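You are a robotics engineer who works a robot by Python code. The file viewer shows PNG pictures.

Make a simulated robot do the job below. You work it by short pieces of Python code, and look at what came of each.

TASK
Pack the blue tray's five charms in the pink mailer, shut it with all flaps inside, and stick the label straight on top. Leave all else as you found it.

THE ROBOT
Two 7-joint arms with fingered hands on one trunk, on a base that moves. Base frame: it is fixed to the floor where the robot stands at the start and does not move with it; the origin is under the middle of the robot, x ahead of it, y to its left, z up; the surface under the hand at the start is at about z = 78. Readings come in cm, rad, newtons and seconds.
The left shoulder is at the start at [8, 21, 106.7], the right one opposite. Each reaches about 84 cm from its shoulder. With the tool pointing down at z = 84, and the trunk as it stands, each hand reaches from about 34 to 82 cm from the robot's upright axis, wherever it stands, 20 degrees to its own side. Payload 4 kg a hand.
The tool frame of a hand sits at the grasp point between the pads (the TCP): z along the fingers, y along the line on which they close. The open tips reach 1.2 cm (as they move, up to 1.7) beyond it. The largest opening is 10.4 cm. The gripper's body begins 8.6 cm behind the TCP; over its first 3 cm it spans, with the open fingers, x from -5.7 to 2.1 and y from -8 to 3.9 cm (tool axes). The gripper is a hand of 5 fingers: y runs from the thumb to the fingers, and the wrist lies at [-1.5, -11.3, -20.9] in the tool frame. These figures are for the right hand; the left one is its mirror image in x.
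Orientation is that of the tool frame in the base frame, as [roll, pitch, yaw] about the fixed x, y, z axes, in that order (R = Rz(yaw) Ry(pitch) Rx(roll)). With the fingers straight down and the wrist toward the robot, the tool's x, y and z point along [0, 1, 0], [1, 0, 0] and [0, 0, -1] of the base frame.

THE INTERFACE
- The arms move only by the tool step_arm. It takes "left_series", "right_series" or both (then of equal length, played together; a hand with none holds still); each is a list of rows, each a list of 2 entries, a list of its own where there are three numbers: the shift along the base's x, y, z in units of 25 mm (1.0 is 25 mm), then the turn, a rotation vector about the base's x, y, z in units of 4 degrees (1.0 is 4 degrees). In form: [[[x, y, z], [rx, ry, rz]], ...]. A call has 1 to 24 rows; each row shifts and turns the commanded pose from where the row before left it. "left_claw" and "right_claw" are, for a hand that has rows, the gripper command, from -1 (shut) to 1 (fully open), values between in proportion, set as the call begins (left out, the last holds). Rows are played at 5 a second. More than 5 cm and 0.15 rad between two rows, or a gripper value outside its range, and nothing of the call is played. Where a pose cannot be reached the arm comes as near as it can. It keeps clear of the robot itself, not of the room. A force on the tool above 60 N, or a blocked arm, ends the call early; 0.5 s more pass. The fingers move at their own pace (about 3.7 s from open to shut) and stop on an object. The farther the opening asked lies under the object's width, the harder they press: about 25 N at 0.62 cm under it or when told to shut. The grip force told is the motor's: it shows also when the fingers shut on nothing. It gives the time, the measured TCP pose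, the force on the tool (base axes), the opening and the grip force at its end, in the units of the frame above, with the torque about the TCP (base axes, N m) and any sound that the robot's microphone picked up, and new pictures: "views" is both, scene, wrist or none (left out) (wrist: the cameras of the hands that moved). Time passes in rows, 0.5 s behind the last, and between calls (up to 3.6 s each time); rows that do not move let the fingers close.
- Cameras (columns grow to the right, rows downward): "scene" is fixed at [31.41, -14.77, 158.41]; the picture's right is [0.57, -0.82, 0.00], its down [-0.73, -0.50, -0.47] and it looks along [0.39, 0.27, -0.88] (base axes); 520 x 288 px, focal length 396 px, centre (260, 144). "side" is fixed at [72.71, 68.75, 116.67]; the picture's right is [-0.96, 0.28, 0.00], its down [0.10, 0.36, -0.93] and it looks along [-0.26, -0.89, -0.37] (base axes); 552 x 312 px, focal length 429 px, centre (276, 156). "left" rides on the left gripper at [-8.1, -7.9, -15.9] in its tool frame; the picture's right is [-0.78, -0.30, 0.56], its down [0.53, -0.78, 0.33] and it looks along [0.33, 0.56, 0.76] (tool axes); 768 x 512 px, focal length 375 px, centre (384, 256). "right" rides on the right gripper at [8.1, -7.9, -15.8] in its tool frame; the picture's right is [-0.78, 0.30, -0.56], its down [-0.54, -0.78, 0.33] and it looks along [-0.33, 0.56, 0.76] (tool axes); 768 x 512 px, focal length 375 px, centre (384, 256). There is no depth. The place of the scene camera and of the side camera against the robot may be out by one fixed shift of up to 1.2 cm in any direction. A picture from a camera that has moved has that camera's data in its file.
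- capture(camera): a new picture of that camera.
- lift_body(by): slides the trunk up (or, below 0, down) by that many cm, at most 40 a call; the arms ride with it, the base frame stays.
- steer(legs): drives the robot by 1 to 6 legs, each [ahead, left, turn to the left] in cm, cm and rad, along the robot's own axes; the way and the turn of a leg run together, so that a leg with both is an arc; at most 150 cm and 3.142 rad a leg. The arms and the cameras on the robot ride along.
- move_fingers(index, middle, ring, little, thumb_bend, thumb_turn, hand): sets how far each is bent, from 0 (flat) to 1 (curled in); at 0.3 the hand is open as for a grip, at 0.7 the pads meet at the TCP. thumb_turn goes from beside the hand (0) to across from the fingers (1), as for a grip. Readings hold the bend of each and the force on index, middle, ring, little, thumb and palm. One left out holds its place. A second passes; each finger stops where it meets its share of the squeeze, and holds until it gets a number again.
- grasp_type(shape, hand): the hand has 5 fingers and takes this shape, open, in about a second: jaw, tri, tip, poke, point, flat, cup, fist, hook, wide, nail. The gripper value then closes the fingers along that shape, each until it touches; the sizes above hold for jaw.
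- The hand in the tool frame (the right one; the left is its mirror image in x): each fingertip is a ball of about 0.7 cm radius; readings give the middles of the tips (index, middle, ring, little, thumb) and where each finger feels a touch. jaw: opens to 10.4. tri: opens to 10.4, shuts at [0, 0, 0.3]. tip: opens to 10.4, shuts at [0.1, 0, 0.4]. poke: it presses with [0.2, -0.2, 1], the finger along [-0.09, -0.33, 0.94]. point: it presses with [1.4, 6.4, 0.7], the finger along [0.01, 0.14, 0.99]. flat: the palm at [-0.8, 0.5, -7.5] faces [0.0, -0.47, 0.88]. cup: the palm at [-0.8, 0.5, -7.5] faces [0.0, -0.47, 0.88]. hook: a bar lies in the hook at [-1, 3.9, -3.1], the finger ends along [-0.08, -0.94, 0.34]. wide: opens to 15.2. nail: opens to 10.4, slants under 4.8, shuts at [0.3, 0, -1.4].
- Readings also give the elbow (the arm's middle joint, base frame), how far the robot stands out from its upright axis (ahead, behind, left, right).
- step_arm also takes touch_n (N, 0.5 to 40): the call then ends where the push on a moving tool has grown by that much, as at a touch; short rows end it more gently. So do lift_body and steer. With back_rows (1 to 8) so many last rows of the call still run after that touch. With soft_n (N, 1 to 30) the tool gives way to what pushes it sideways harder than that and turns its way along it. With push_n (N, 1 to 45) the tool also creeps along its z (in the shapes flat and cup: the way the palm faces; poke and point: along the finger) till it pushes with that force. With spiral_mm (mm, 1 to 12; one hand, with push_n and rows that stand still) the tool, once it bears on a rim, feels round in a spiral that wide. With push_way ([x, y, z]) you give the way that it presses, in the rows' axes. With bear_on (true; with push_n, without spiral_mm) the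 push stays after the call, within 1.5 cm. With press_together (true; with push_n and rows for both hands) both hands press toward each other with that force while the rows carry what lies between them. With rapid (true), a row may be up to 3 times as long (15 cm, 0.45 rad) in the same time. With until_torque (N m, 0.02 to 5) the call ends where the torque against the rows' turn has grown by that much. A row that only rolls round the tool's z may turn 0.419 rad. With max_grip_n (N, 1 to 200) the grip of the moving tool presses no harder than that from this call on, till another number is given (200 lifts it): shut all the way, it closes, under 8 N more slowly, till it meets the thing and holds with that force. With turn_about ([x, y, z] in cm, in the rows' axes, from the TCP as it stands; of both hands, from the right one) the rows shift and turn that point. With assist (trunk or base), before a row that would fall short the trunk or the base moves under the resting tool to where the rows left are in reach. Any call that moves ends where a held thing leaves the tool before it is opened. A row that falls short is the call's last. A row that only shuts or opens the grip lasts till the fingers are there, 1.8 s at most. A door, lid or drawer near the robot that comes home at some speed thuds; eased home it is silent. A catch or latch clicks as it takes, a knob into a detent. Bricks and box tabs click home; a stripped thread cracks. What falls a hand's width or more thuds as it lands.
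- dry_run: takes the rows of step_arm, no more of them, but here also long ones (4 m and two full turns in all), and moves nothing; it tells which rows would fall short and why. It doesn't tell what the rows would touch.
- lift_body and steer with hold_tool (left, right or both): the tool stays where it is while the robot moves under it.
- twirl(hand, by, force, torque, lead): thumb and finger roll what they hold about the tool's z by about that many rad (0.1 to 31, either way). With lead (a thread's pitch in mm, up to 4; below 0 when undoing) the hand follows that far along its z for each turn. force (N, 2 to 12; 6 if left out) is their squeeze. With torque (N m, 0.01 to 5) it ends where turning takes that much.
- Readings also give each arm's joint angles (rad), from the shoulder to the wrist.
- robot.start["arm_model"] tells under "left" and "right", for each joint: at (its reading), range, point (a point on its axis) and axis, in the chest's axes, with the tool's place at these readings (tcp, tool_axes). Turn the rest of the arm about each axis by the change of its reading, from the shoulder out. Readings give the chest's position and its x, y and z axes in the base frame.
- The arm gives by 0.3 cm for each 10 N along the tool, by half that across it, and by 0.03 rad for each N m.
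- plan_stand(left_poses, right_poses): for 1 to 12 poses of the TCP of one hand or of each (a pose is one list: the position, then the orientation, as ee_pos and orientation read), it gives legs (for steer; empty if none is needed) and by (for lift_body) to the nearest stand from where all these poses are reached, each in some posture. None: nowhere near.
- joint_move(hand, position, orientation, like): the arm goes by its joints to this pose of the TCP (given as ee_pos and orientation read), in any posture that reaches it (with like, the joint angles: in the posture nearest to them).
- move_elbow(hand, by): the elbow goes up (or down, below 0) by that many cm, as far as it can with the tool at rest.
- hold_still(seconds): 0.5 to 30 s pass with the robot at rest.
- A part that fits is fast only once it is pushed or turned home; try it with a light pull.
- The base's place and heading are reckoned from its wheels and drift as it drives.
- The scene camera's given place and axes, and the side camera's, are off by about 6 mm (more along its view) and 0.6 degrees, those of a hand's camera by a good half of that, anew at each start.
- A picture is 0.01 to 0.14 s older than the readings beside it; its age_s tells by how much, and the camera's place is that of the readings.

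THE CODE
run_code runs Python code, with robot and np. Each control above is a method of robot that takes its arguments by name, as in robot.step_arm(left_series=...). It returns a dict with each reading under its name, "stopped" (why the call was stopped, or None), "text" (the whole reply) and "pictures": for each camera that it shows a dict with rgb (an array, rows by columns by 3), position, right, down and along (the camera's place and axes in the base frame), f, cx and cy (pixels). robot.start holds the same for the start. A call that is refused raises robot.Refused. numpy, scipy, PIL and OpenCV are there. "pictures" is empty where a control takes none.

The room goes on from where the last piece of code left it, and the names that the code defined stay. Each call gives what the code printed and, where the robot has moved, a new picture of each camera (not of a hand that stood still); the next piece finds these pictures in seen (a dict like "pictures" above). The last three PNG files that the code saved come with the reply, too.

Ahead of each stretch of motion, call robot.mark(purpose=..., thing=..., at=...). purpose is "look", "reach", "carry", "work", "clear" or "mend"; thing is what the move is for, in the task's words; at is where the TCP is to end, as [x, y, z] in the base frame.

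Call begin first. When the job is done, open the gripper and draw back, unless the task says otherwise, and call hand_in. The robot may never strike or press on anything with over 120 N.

Request:
begin()

```text
The code runs in /workdir/runs/start0.
t: 0.0
left_ee_pos: [46.91, 28.88, 91.48]
left_orientation: [-3.14, 0.001, 1.569]
left_wrist_force: [0.1, -0.7, 0.0]
left_moment: [0.03, -0.03, -0.03]
left_finger_gap: 10.38
left_finger_force: 0.0
left_shape: jaw
left_bend: [0.3, 0.3, 0.3, 0.3, 0.3, 0.97]
left_finger forces: [0.0, 0.1, 0.0, 0.0, 0.1, 0.0]
left_fingertips: [[-0.6, 5.74, 0.35], [1.15, 5.89, 0.34], [2.78, 6.06, 0.03], [4.36, 5.67, -1.89], [0.04, -5.93, 0.2]]
left_joint angles: [0.728, 0.843, -0.471, 1.988, 0.576, -2.011, 0.168]
left_elbow: [23.41, 35.79, 85.51]
right_ee_pos: [55.57, -20.54, 89.18]
right_orientation: [-3.141, 0.002, 1.569]
right_wrist_force: [-0.2, -0.2, -0.2]
right_moment: [-0.01, -0.01, 0.03]
right_finger_gap: 10.34
right_finger_force: 0.1
right_shape: jaw
right_bend: [0.3, 0.3, 0.3, 0.3, 0.3, 0.97]
right_finger forces: [0.0, 0.0, 0.1, 0.0, 0.0, 0.0]
right_fingertips: [[0.57, 5.77, 0.24], [-1.06, 5.93, 0.4], [-2.73, 5.88, -0.1], [-4.25, 5.55, -1.96], [0.01, -5.92, 0.19]]
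right_joint angles: [0.024, 0.808, 0.007, 1.721, 0.014, -1.883, -0.021]
right_elbow: [28.47, -21.33, 84.48]
trunk travel left (down, up): [-44.2, 39.8]
robot x, y, heading: [0.13, -0.41, 0.002]
stands out: [63.1, 27.0, 42.4, 27.6]
chest position: [0.31, 0.04, 106.71]
chest axes: [[1.0, 0.0, -0.0027], [0.0, 1.0, -0.0005], [0.0027, 0.0005, 1.0]]
at 0 s; pictures: scene, right, left, side
```

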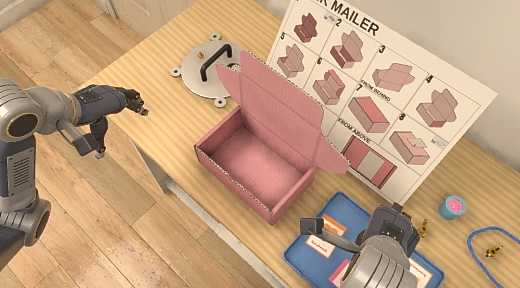

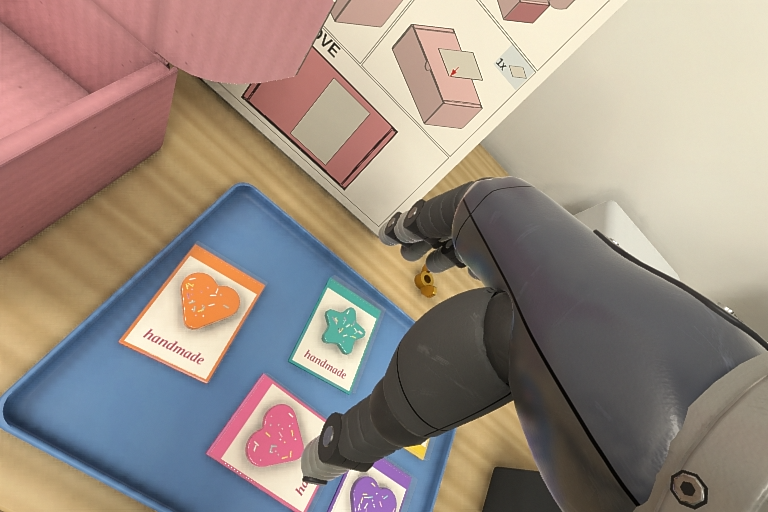

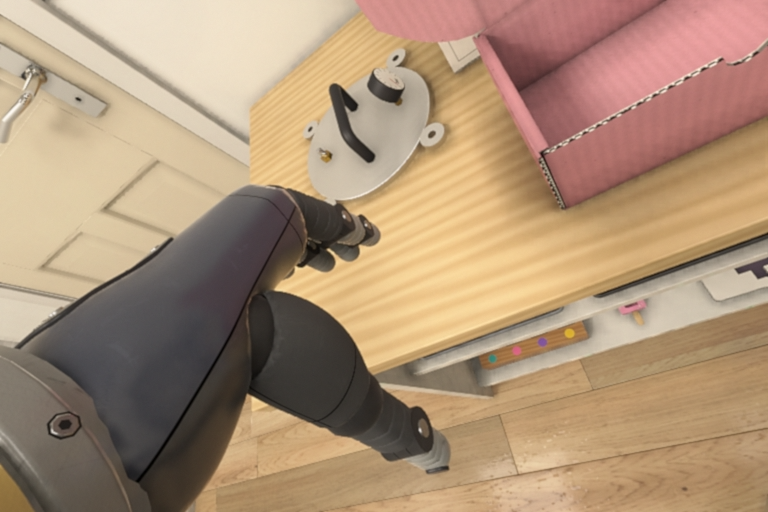

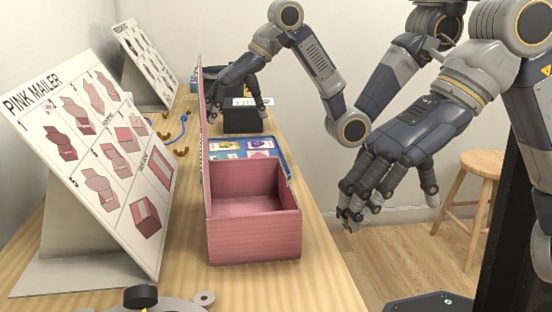

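```python
import numpy as np, cv2
from PIL import Image
S=robot.start
print(S.keys())
P=S['pictures']
for k,v in P.items():
    print(k,{a:(np.round(b,4).tolist() if a!='rgb' else b.shape) for a,b in v.items()})
def save(pic,name,scale=2,box=None):
    im=Image.fromarray(pic['rgb'] if isinstance(pic,dict) else pic)
    if box: im=im.crop(box)
    im=im.resize((int(im.width*scale),int(im.height*scale)),Image.BICUBIC); im.save(name)
save(P['scene'],'scene.png',3); save(P['side'],'side.png',3); save(P['right'],'right.png',2)
print(S['arm_model'])
```

```text
dict_keys(['stopped', 'text', 't', 'left_ee_pos', 'left_orientation', 'left_wrist_force', 'left_moment', 'left_finger_gap', 'left_finger_force', 'left_shape', 'left_bend', 'left_finger forces', 'left_fingertips', 'left_joint angles', 'left_elbow', 'right_ee_pos', 'right_orientation', 'right_wrist_force', 'right_moment', 'right_finger_gap', 'right_finger_force', 'right_shape', 'right_bend', 'right_finger forces', 'right_fingertips', 'right_joint angles', 'right_elbow', 'trunk travel left (down, up)', 'robot x, y, heading', 'stands out', 'chest position', 'chest axes', 'pictures', 'arm_model'])
scene {'position': [31.41, -14.77, 158.41], 'right': [0.5667, -0.8239, 0.0], 'down': [-0.7259, -0.4993, -0.4731], 'along': [0.3898, 0.2681, -0.881], 'f': 395.6, 'cx': 260.0, 'cy': 144.0, 'age_s': 0.107, 'rgb': (288, 520, 3)}
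right {'position': [47.73, -12.31, 105.04], 'right': [0.2952, -0.7762, 0.5571], 'down': [-0.7773, -0.5341, -0.3324], 'along': [0.5556, -0.3349, -0.761], 'f': 374.7, 'cx': 384.0, 'cy': 256.0, 'age_s': 0.099, 'rgb': (512, 768, 3)}
left {'position': [39.14, 20.88, 107.15], 'right': [-0.2979, -0.776, -0.556], 'down': [-0.7769, 0.5355, -0.3312], 'along': [0.5548, 0.3332, -0.7623], 'f': 374.7, 'cx': 384.0, 'cy': 256.0, 'age_s': 0.097, 'rgb': (512, 768, 3)}
side {'position': [72.71, 68.75, 116.67], 'right': [-0.9607, 0.2774, 0.0], 'down': [0.1031, 0.357, -0.9284], 'along': [-0.2576, -0.8919, -0.3716], 'f': 428.6, 'cx': 276.0, 'cy': 156.0, 'age_s': 0.089, 'rgb': (312, 552, 3)}
{'left': {'at': [0.7285, 0.84317, -0.47141, 1.98845, 0.57544, -2.01097, 0.16755], 'range': [[-1.8675, 1.8675], [-1.15192, 2.16421], [-2.56563, 2.56563], [0.03491, 2.56563], [-2.86234, 2.86234], [-2.00713, 2.00713], [-3.00197, 3.00197]], 'point': [[7.69, 20.95, 7.04], [7.71, 20.95, 0.04], [12.74, 25.43, -5.93], [23.0, 35.76, -21.2], [25.71, 33.36, -12.09], [34.94, 30.27, 5.85], [39.17, 30.28, 0.27]], 'axis': [[-0.0027, -0.0005, 1.0], [0.6658, -0.7461, 0.0014], [-0.5589, -0.4975, 0.6634], [0.3687, -0.8657, -0.3385], [-0.4522, 0.1512, -0.879], [-0.1326, -0.986, -0.1013], [-0.6052, -0.0004, 0.7961]], 'slides': [False, False, False, False, False, False, False], 'tcp': [46.37, 28.78, -15.03], 'tool_axes': [[-0.0001, 1.0, 0.0004], [1.0, 0.0001, 0.0043], [0.0043, 0.0004, -1.0]]}, 'right': {'at': [0.02461, 0.80879, 0.00646, 1.72159, 0.01466, -1.88321, -0.02025], 'range': [[-1.8675, 1.8675], [-1.15192, 2.16421], [-2.56563, 2.56563], [0.03491, 2.56563], [-2.86234, 2.86234], [-2.00713, 2.00713], [-3.00197, 3.00197]], 'point': [[7.69, -21.05, 7.02], [7.71, -21.05, 0.02], [14.24, -21.21, -6.18], [28.09, -21.53, -22.08],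 [31.93, -21.69, -13.06], [43.59, -22.11, 3.68], [47.83, -22.11, -1.9]], 'axis': [[0.0027, 0.0005, -1.0], [-0.0246, -0.9997, -0.0005], [0.7251, -0.0175, -0.6884], [-0.029, -0.9996, -0.0052], [0.5713, -0.0208, 0.8205], [-0.0171, -0.9998, -0.0135], [0.6052, 0.0004, -0.7961]], 'slides': [False, False, False, False, False, False, False], 'tcp': [55.03, -20.6, -17.2], 'tool_axes': [[0.0009, 1.0, 0.0012], [1.0, -0.0009, 0.0043], [0.0043, 0.0012, -1.0]]}}
at 0 s; pictures: scene.png, side.png, right.png
```

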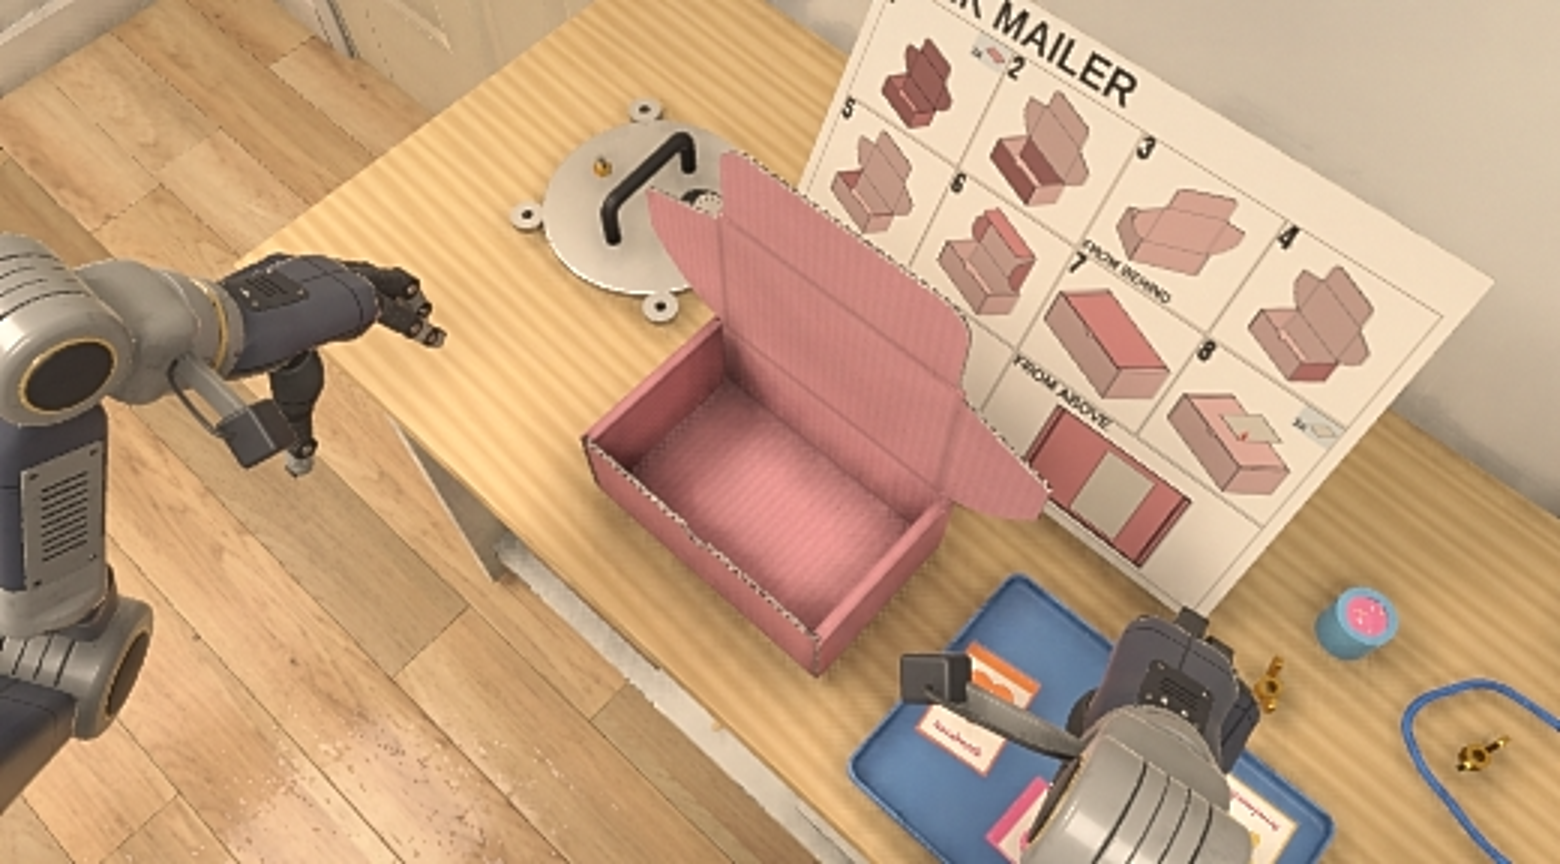

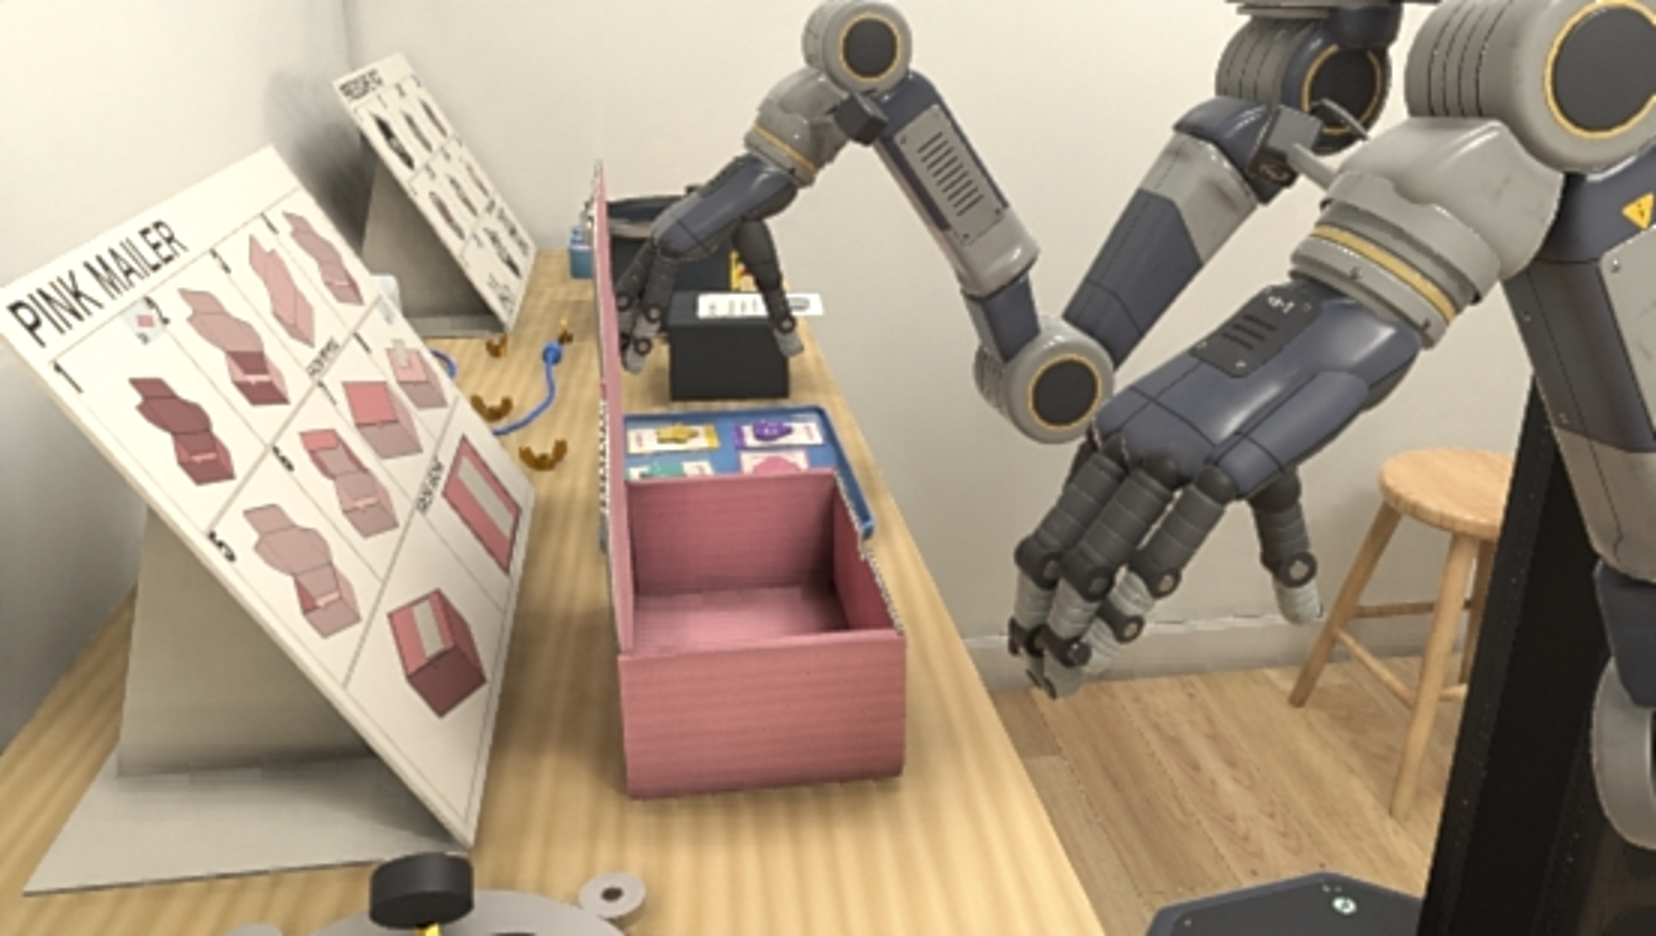

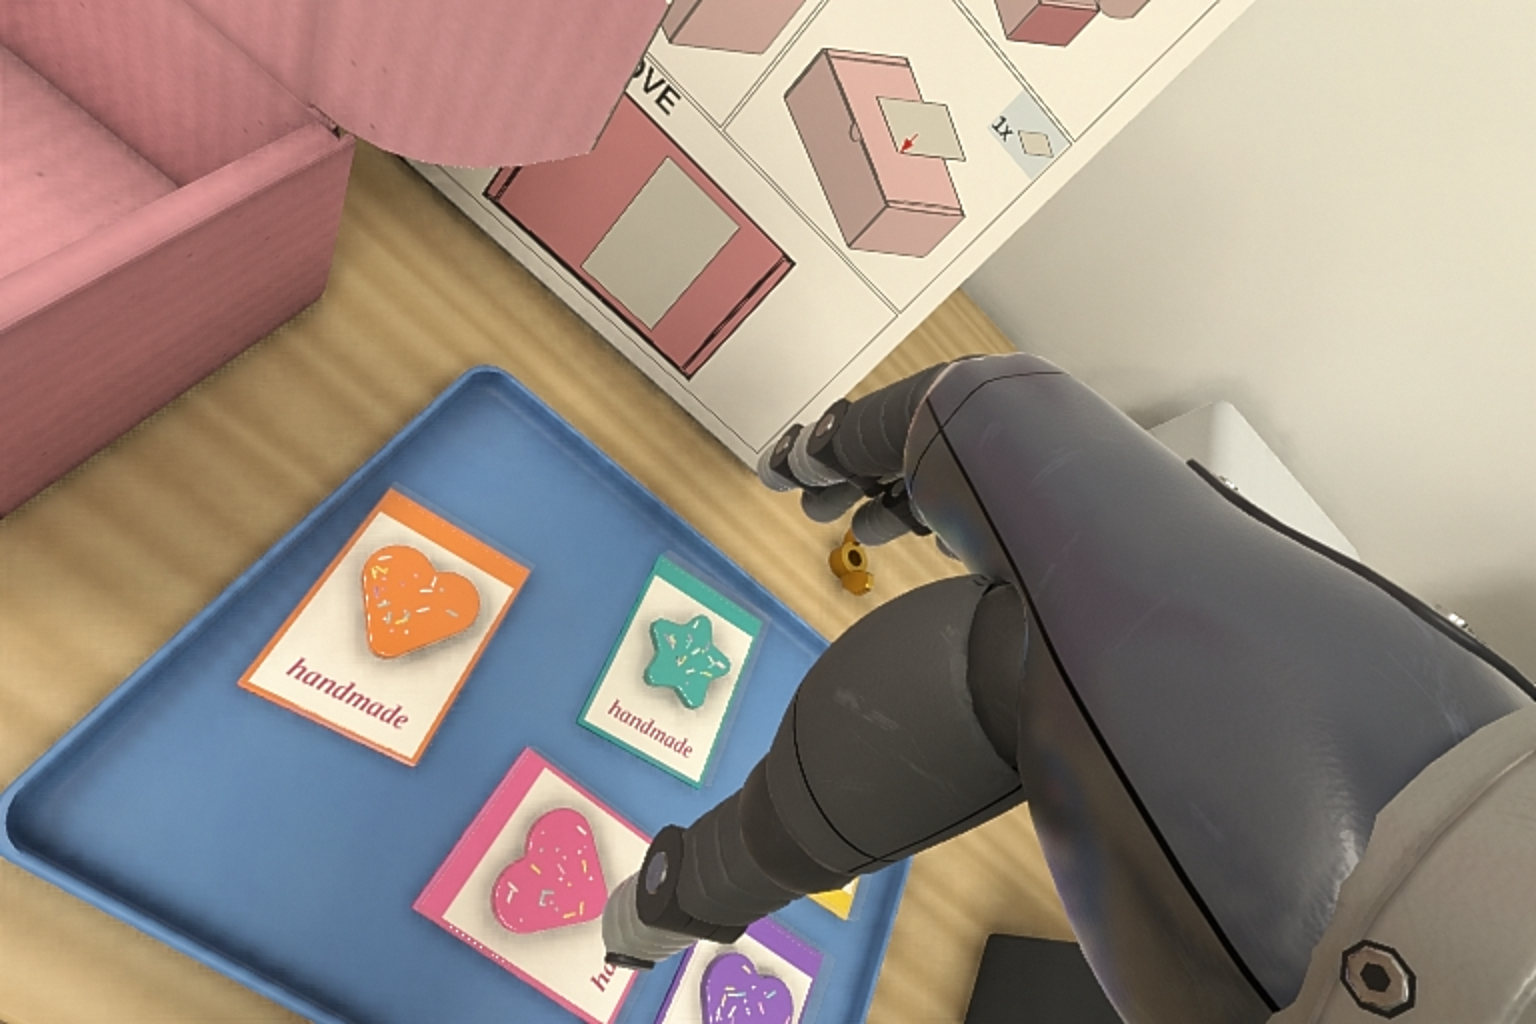

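```python
from scipy.spatial.transform import Rotation as Rot
def ray(p,u,v):
    d=np.array(p['along'])+np.array(p['right'])*(u-p['cx'])/p['f']+np.array(p['down'])*(v-p['cy'])/p['f']
    return np.array(p['position'],float),d/np.linalg.norm(d)
def onz(p,u,v,z):
    o,d=ray(p,u,v); return o+d*(z-o[2])/d[2]
def onplane(p,u,v,pt,n):
    o,d=ray(p,u,v); n=np.array(n,float); return o+d*np.dot(np.array(pt)-o,n)/np.dot(d,n)
def proj(p,X):
    q=np.array(X,float)-np.array(p['position']); z=q@np.array(p['along'])
    return np.stack([p['cx']+p['f']*(q@np.array(p['right']))/z,p['cy']+p['f']*(q@np.array(p['down']))/z],-1)
def tri(*obs):
    A=np.zeros((3,3));b=np.zeros(3)
    for p,u,v in obs:
        o,d=ray(p,u,v);M=np.eye(3)-np.outer(d,d);A+=M;b+=M@o
    X=np.linalg.solve(A,b)
    return np.round(X,2),[np.round(proj(p,X)-[u,v],1).tolist() for p,u,v in obs]
def cap(c,n=1):
    ims=[]
    for i in range(n):
        r=robot.capture(camera=c); p=r['pictures'][c]; ims.append(p['rgb'].astype(float))
    p=dict(p); p['rgb']=np.mean(ims,0).round().astype(np.uint8); return p
P0={c:cap(c,4) for c in ['scene','side','left','right']}
save(P0['scene'],'a.png',6,(260,0,500,210)); save(P0['side'],'b.png',6,(0,40,190,290)); save(P0['side'],'c.png',9,(170,60,320,180))
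```

```text
at 0 s; pictures: a.png, b.png, c.png
```

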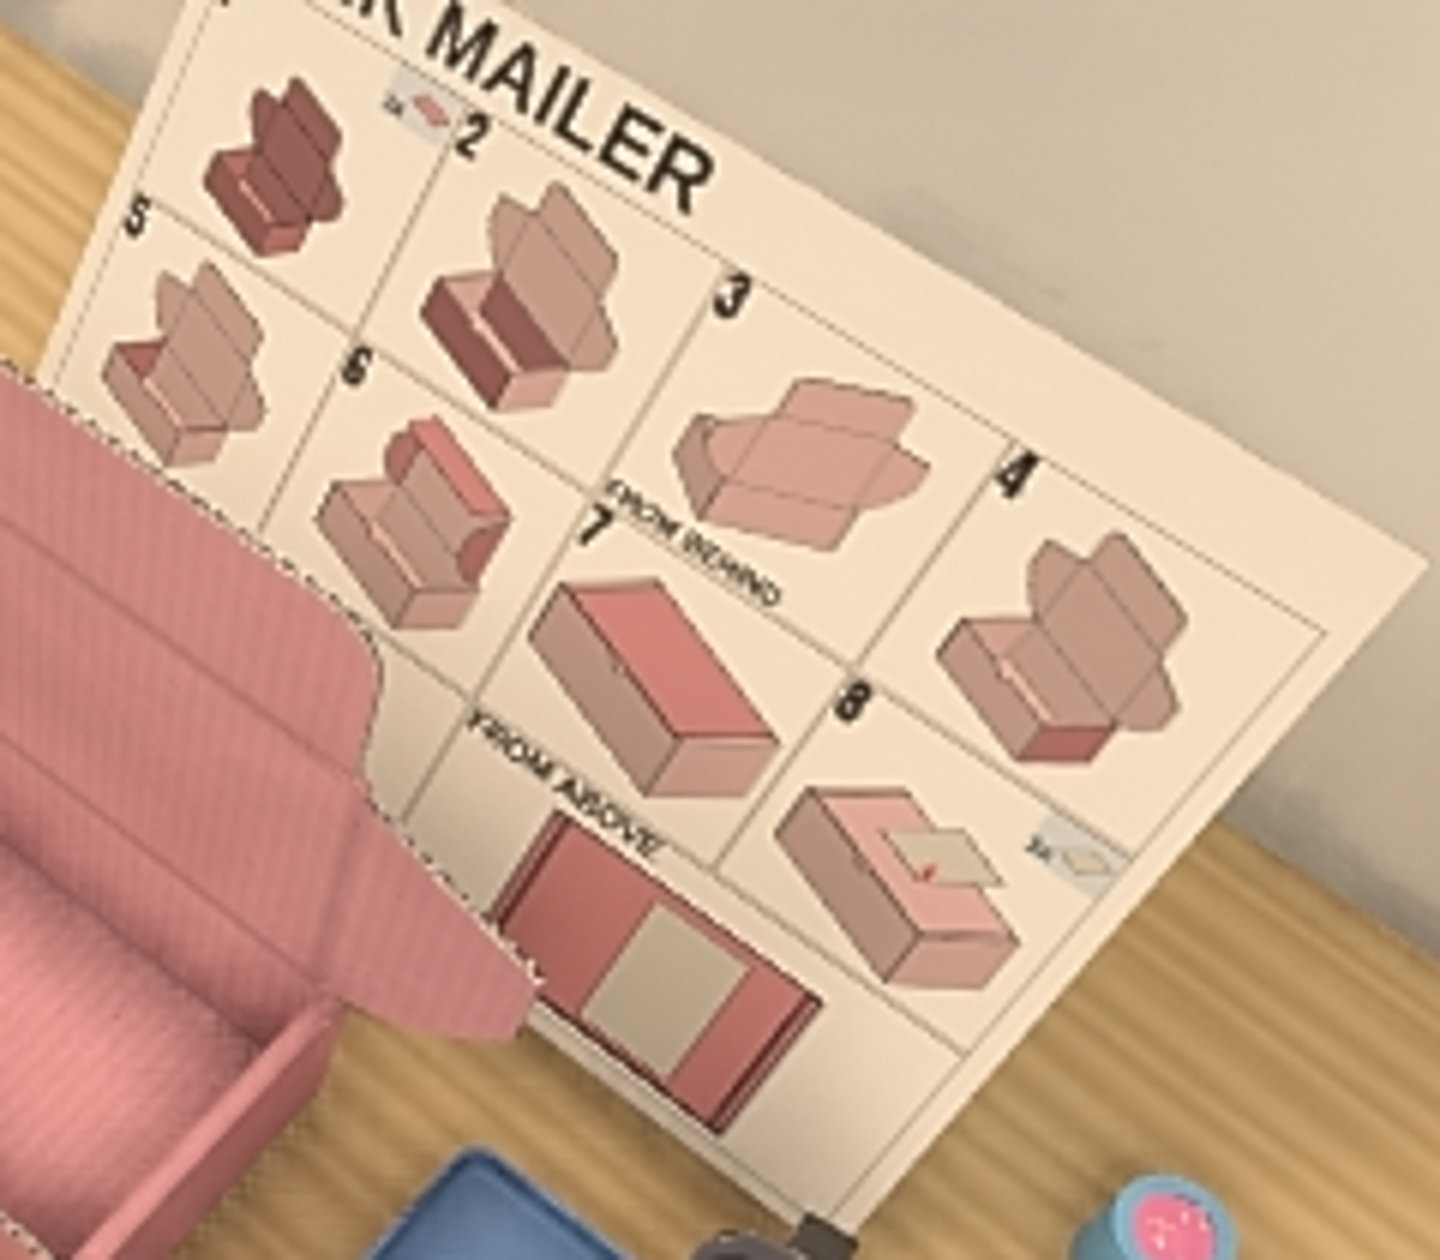

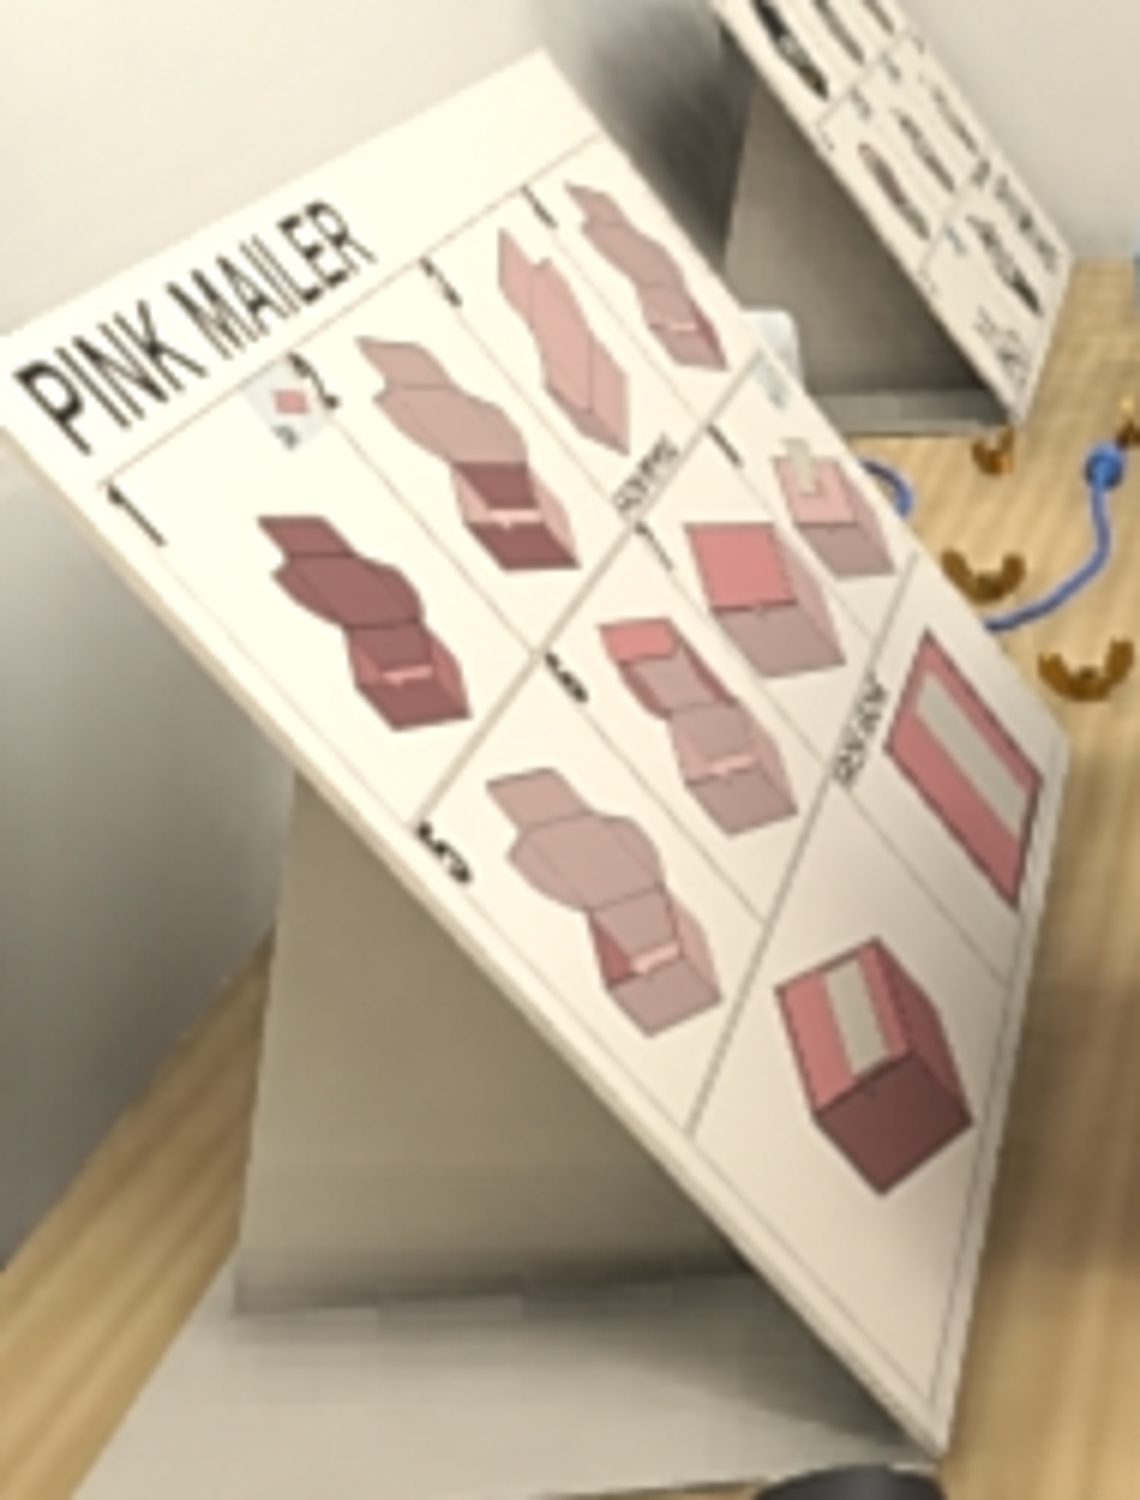

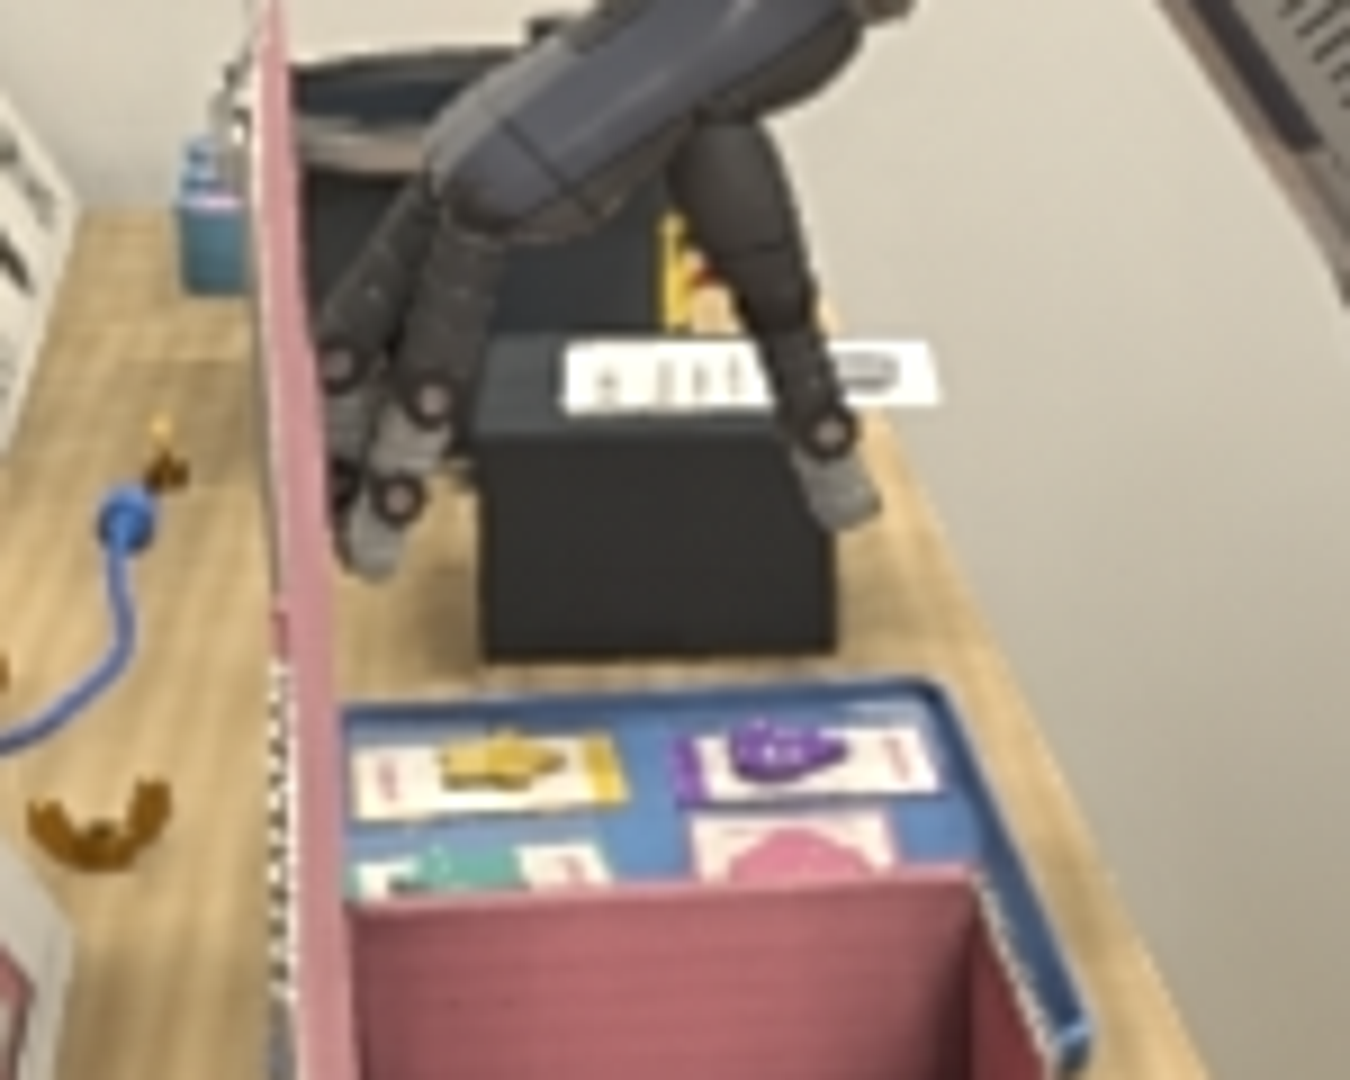

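```python
from PIL import ImageDraw
def zoom(p,name,box,scale,step=10,pts=None,lines=None):
    im=Image.fromarray(p['rgb']).crop(box); im=im.resize((int(im.width*scale),int(im.height*scale)),Image.BICUBIC)
    d=ImageDraw.Draw(im,'RGBA')
    if step:
        for u in range((box[0]//step+1)*step,box[2],step):
            x=(u-box[0])*scale; d.line([(x,0),(x,im.height)],fill=(0,255,255,50)); d.text((x+2,2),str(u),fill=(0,0,255,255))
        for v in range((box[1]//step+1)*step,box[3],step):
            y=(v-box[1])*scale; d.line([(0,y),(im.width,y)],fill=(0,255,255,50)); d.text((2,y+2),str(v),fill=(0,0,255,255))
    f=lambda X:tuple((proj(p,X)-box[:2])*scale)
    if pts is not None:
        for X in pts:
            x,y=f(X); d.ellipse([x-3,y-3,x+3,y+3],outline=(0,255,0,255),width=2)
    if lines is not None:
        for L in lines: d.line([f(X) for X in L],fill=(0,255,0,200),width=1)
    im.save(name)
zoom(P0['scene'],'a.png',(180,40,370,240),7); zoom(P0['side'],'b.png',(180,40,320,280),6); zoom(P0['left'],'c.png',(340,0,768,230),3.5,20)
```

```text
at 0 s; pictures: a.png, b.png, c.png
```

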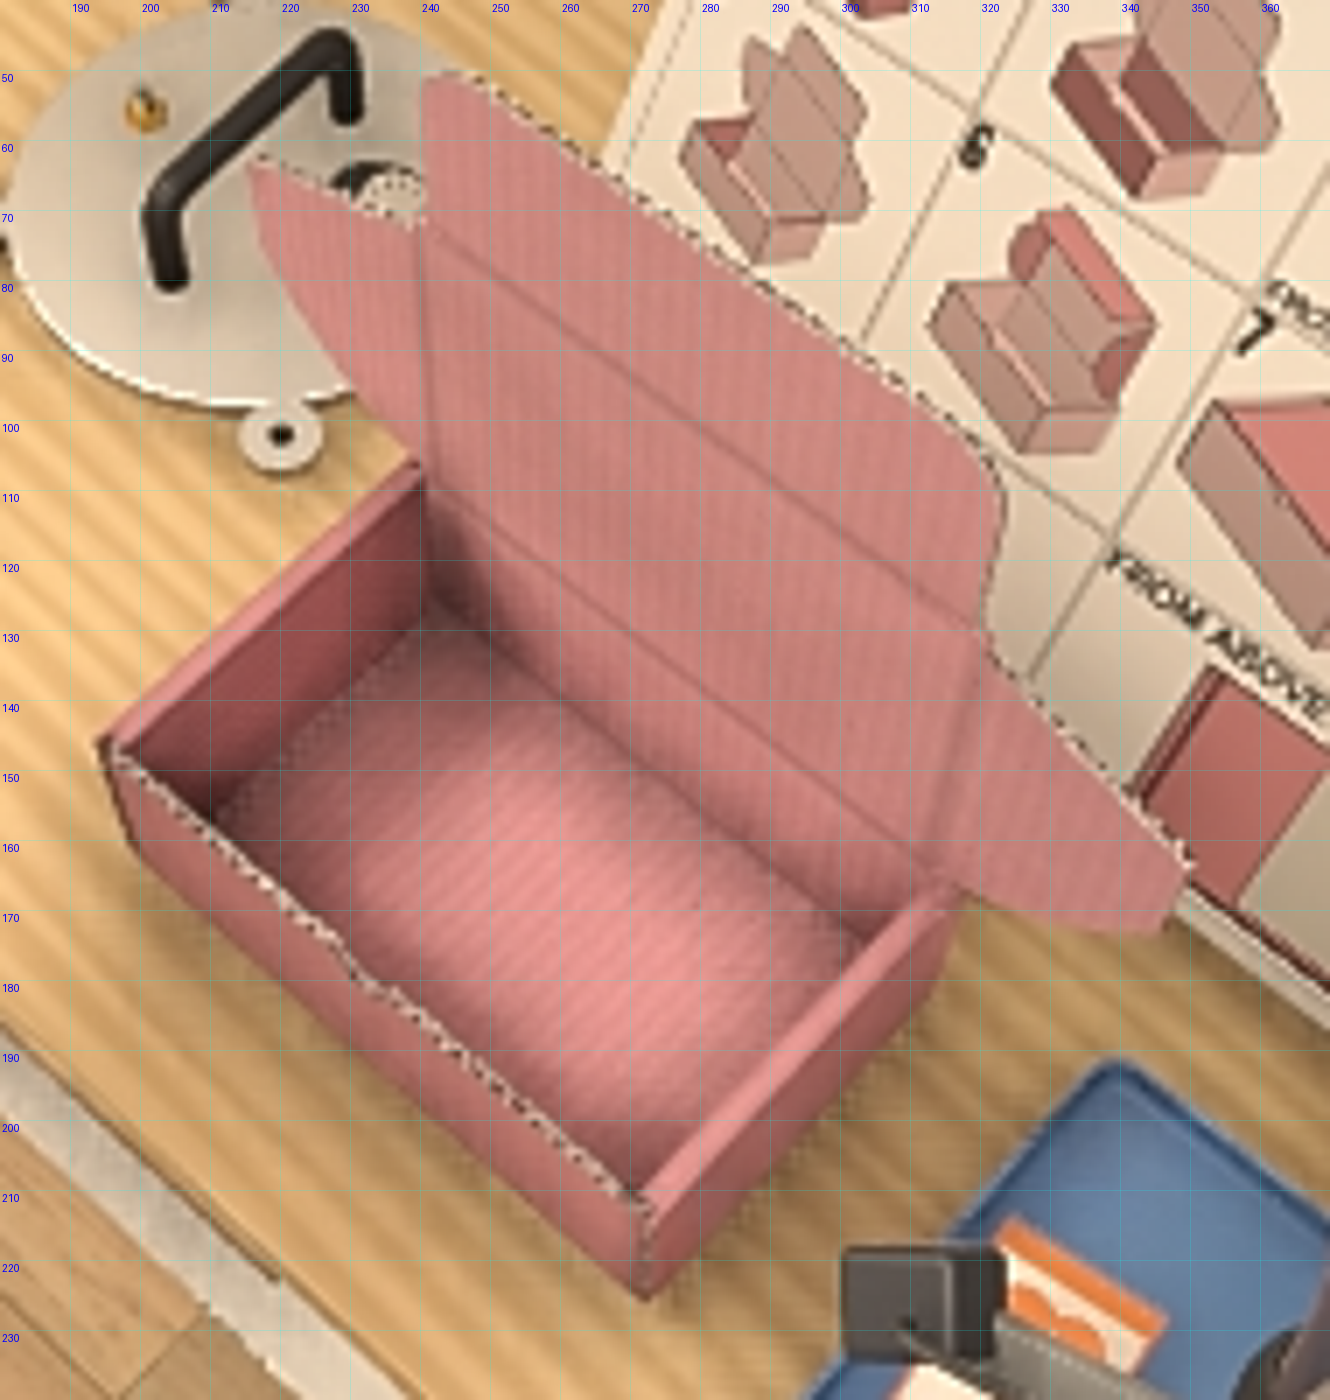

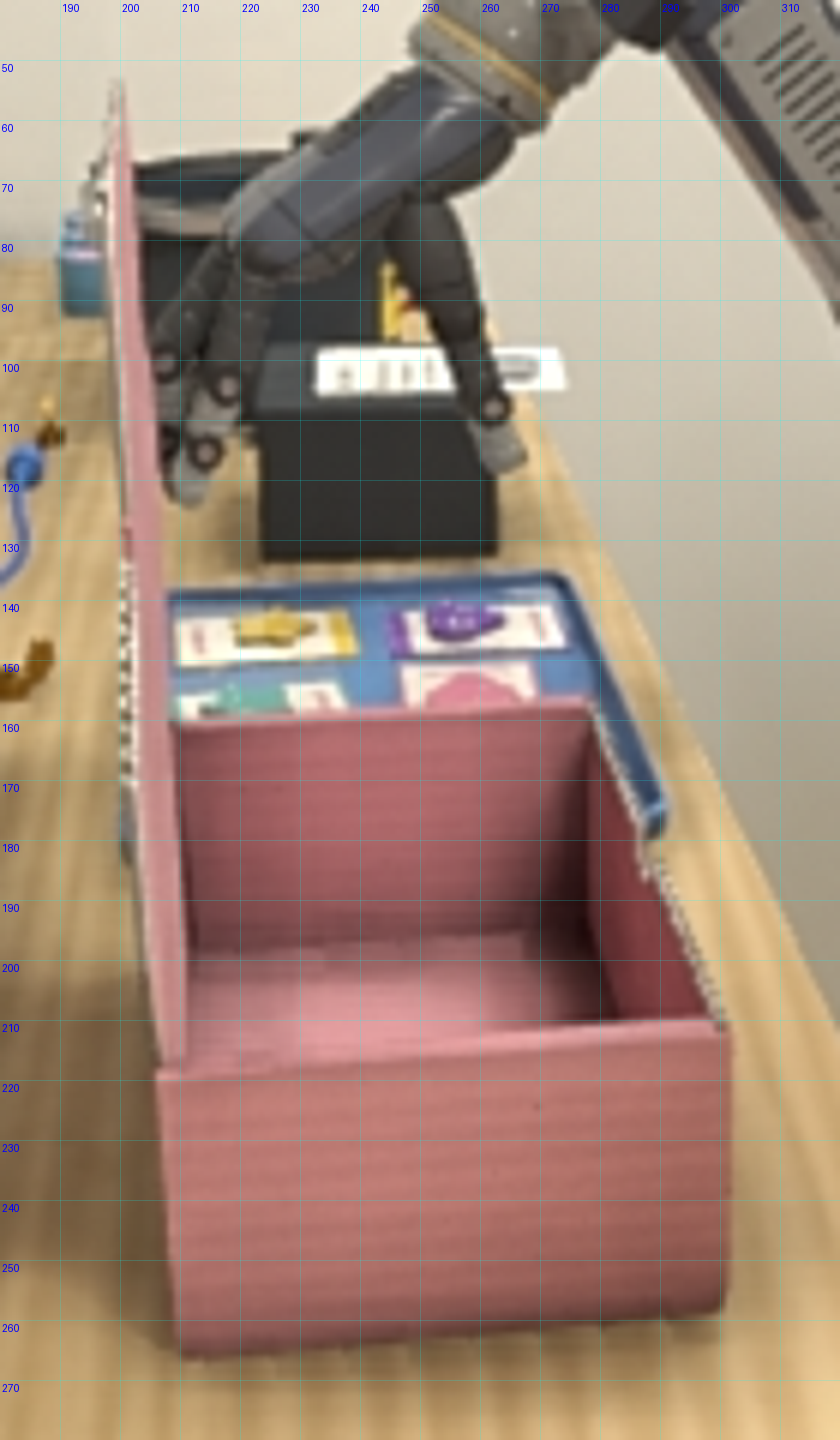

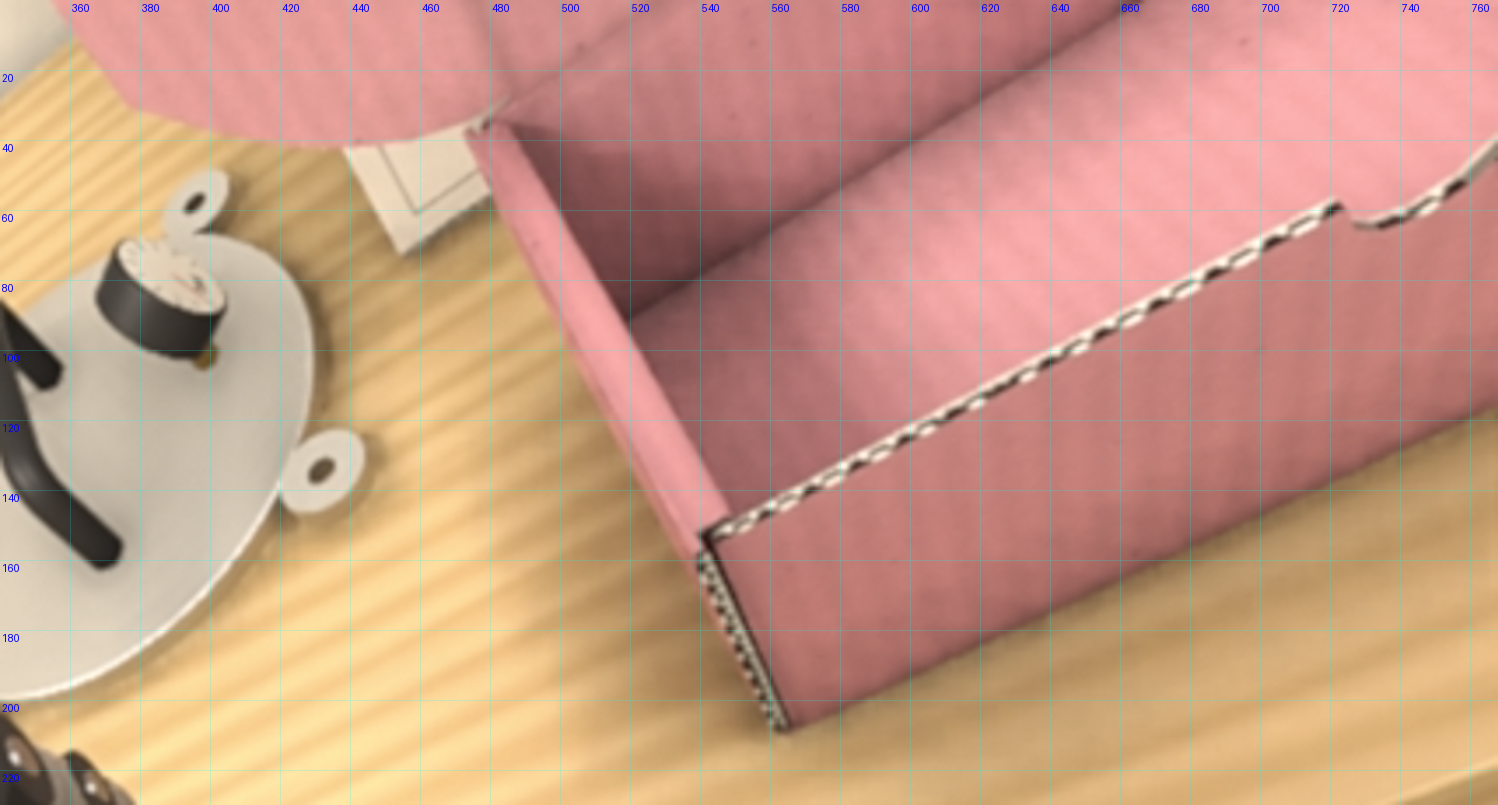

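```python
sc,sd,lc,rc=[P0[c] for c in ['scene','side','left','right']]
print('FLT',tri((sc,194,146),(sd,301.5,211),(lc,539,155)))
print('FLB',tri((sc,198.5,160.5),(sd,300.5,258),(lc,563,209)))
print('BLT',tri((sc,238,105),(sd,206,218.5),(lc,473,38)))
print('FRT',tri((sc,273,214.5),(sd,278.5,156.5)))
print('BRT',tri((sc,317,168),(sd,207,159.5),(rc,177,68)))
print('BRB',tri((sc,313,182),(rc,162,149)))
print('ring',tri((sc,220,102),(sd,204.5,298),(lc,431.5,134.5)))
print('board BL',tri((sd,157,283),(lc,455,73)))
print('board BR',tri((sd,178,163),(sc,399,209)))
print('tray far corner',tri((sc,339.5,191),(rc,243,183)))
print('orange c1',tri((sc,324.5,213.5),(rc,196,244)))
print('orange c2',tri((sc,347,228.5),(rc,266,285)))
print('orange c3',tri((sc,328.5,259),(rc,208,383)))
print('orange c4',tri((sc,305.5,243),(rc,119,342)))
for z in [77.5,78]:
  print(z,'FLB',onz(sc,198.5,160.5,z),onz(sd,300.5,258,z),onz(lc,563,209,z))
  print('BLB',onz(sd,209,266.5,z),'FRB',onz(sc,272,225.5,z),'BRB',onz(rc,162,149,z),onz(sc,313,182,z))
zoom(rc,'a.png',(100,220,440,512),4.5,20)
zoom(rc,'b.png',(0,0,360,280),4,20)
zoom(sc,'c.png',(270,170,460,288),7,10)
```

```text
FLT (array([54.43, 17.88, 86.52]), [[-1.6, 2.9], [-1.4, 0.6], [-5.9, -6.4]])
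FLB (array([54.51, 18.1 , 78.83]), [[-1.5, 3.6], [-1.5, -0.3], [-8.0, -5.0]])
BLT (array([67.77, 16.16, 86.44]), [[-0.5, 3.1], [-1.0, 0.9], [-6.2, -4.9]])
FRT (array([51.79, -3.34, 86.62]), [[-1.7, 1.2], [-2.0, -0.5]])
BRT (array([64.6 , -5.1 , 86.53]), [[-2.6, 1.5], [0.3, 0.7], [12.3, -4.5]])
BRB (array([66.67, -4.34, 74.66]), [[-3.1, 0.6], [10.0, -0.5]])
ring (array([69.56, 23.45, 79.19]), [[-1.1, 3.2], [-2.7, 0.2], [-4.4, -3.2]])
board BL (array([75.02, 17.76, 78.39]), [[0.4, 0.5], [-0.1, -0.8]])
board BR (array([ 69.59, -23.17,  79.47]), [[-1.8, -0.8], [-1.5, 1.5]])
tray far corner (array([ 70.61, -10.34,  70.32]), [[-1.5, -0.7], [3.5, 1.9]])
orange c1 (array([70.66, -9.1 , 51.02]), [[-2.1, -0.3], [4.7, 0.7]])
orange c2 (array([ 62.92, -16.81,  70.41]), [[-0.4, 3.2], [1.2, -7.3]])
orange c3 (array([ 51.  , -15.63,  84.49]), [[-4.1, 0.5], [16.5, -4.6]])
orange c4 (array([ 49.39, -11.49,  92.73]), [[-0.4, -0.4], [3.2, 2.3]])
77.5 FLB [55.79120894 18.94727537 77.5       ] [53.67314343 16.45568214 77.5       ] [54.46864896 17.73342812 77.5       ]
BLB [67.52715583 14.68875611 77.5       ] FRB [52.69812189 -3.17311652 77.5       ] BRB [64.39170587 -4.63817348 77.5       ] [65.99382194 -5.18440705 77.5       ]
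78 FLB [55.64054024 18.73891252 78.        ] [53.91614645 17.12321236 78.        ] [54.21015573 17.78649004 78.        ]
BLB [67.59331417 15.37884091 78.        ] FRB [52.56656756 -3.24478184 78.        ] BRB [64.08920576 -4.77745864 78.        ] [65.7801041  -5.24364319 78.        ]
at 0 s; pictures: a.png, b.png, c.png
```

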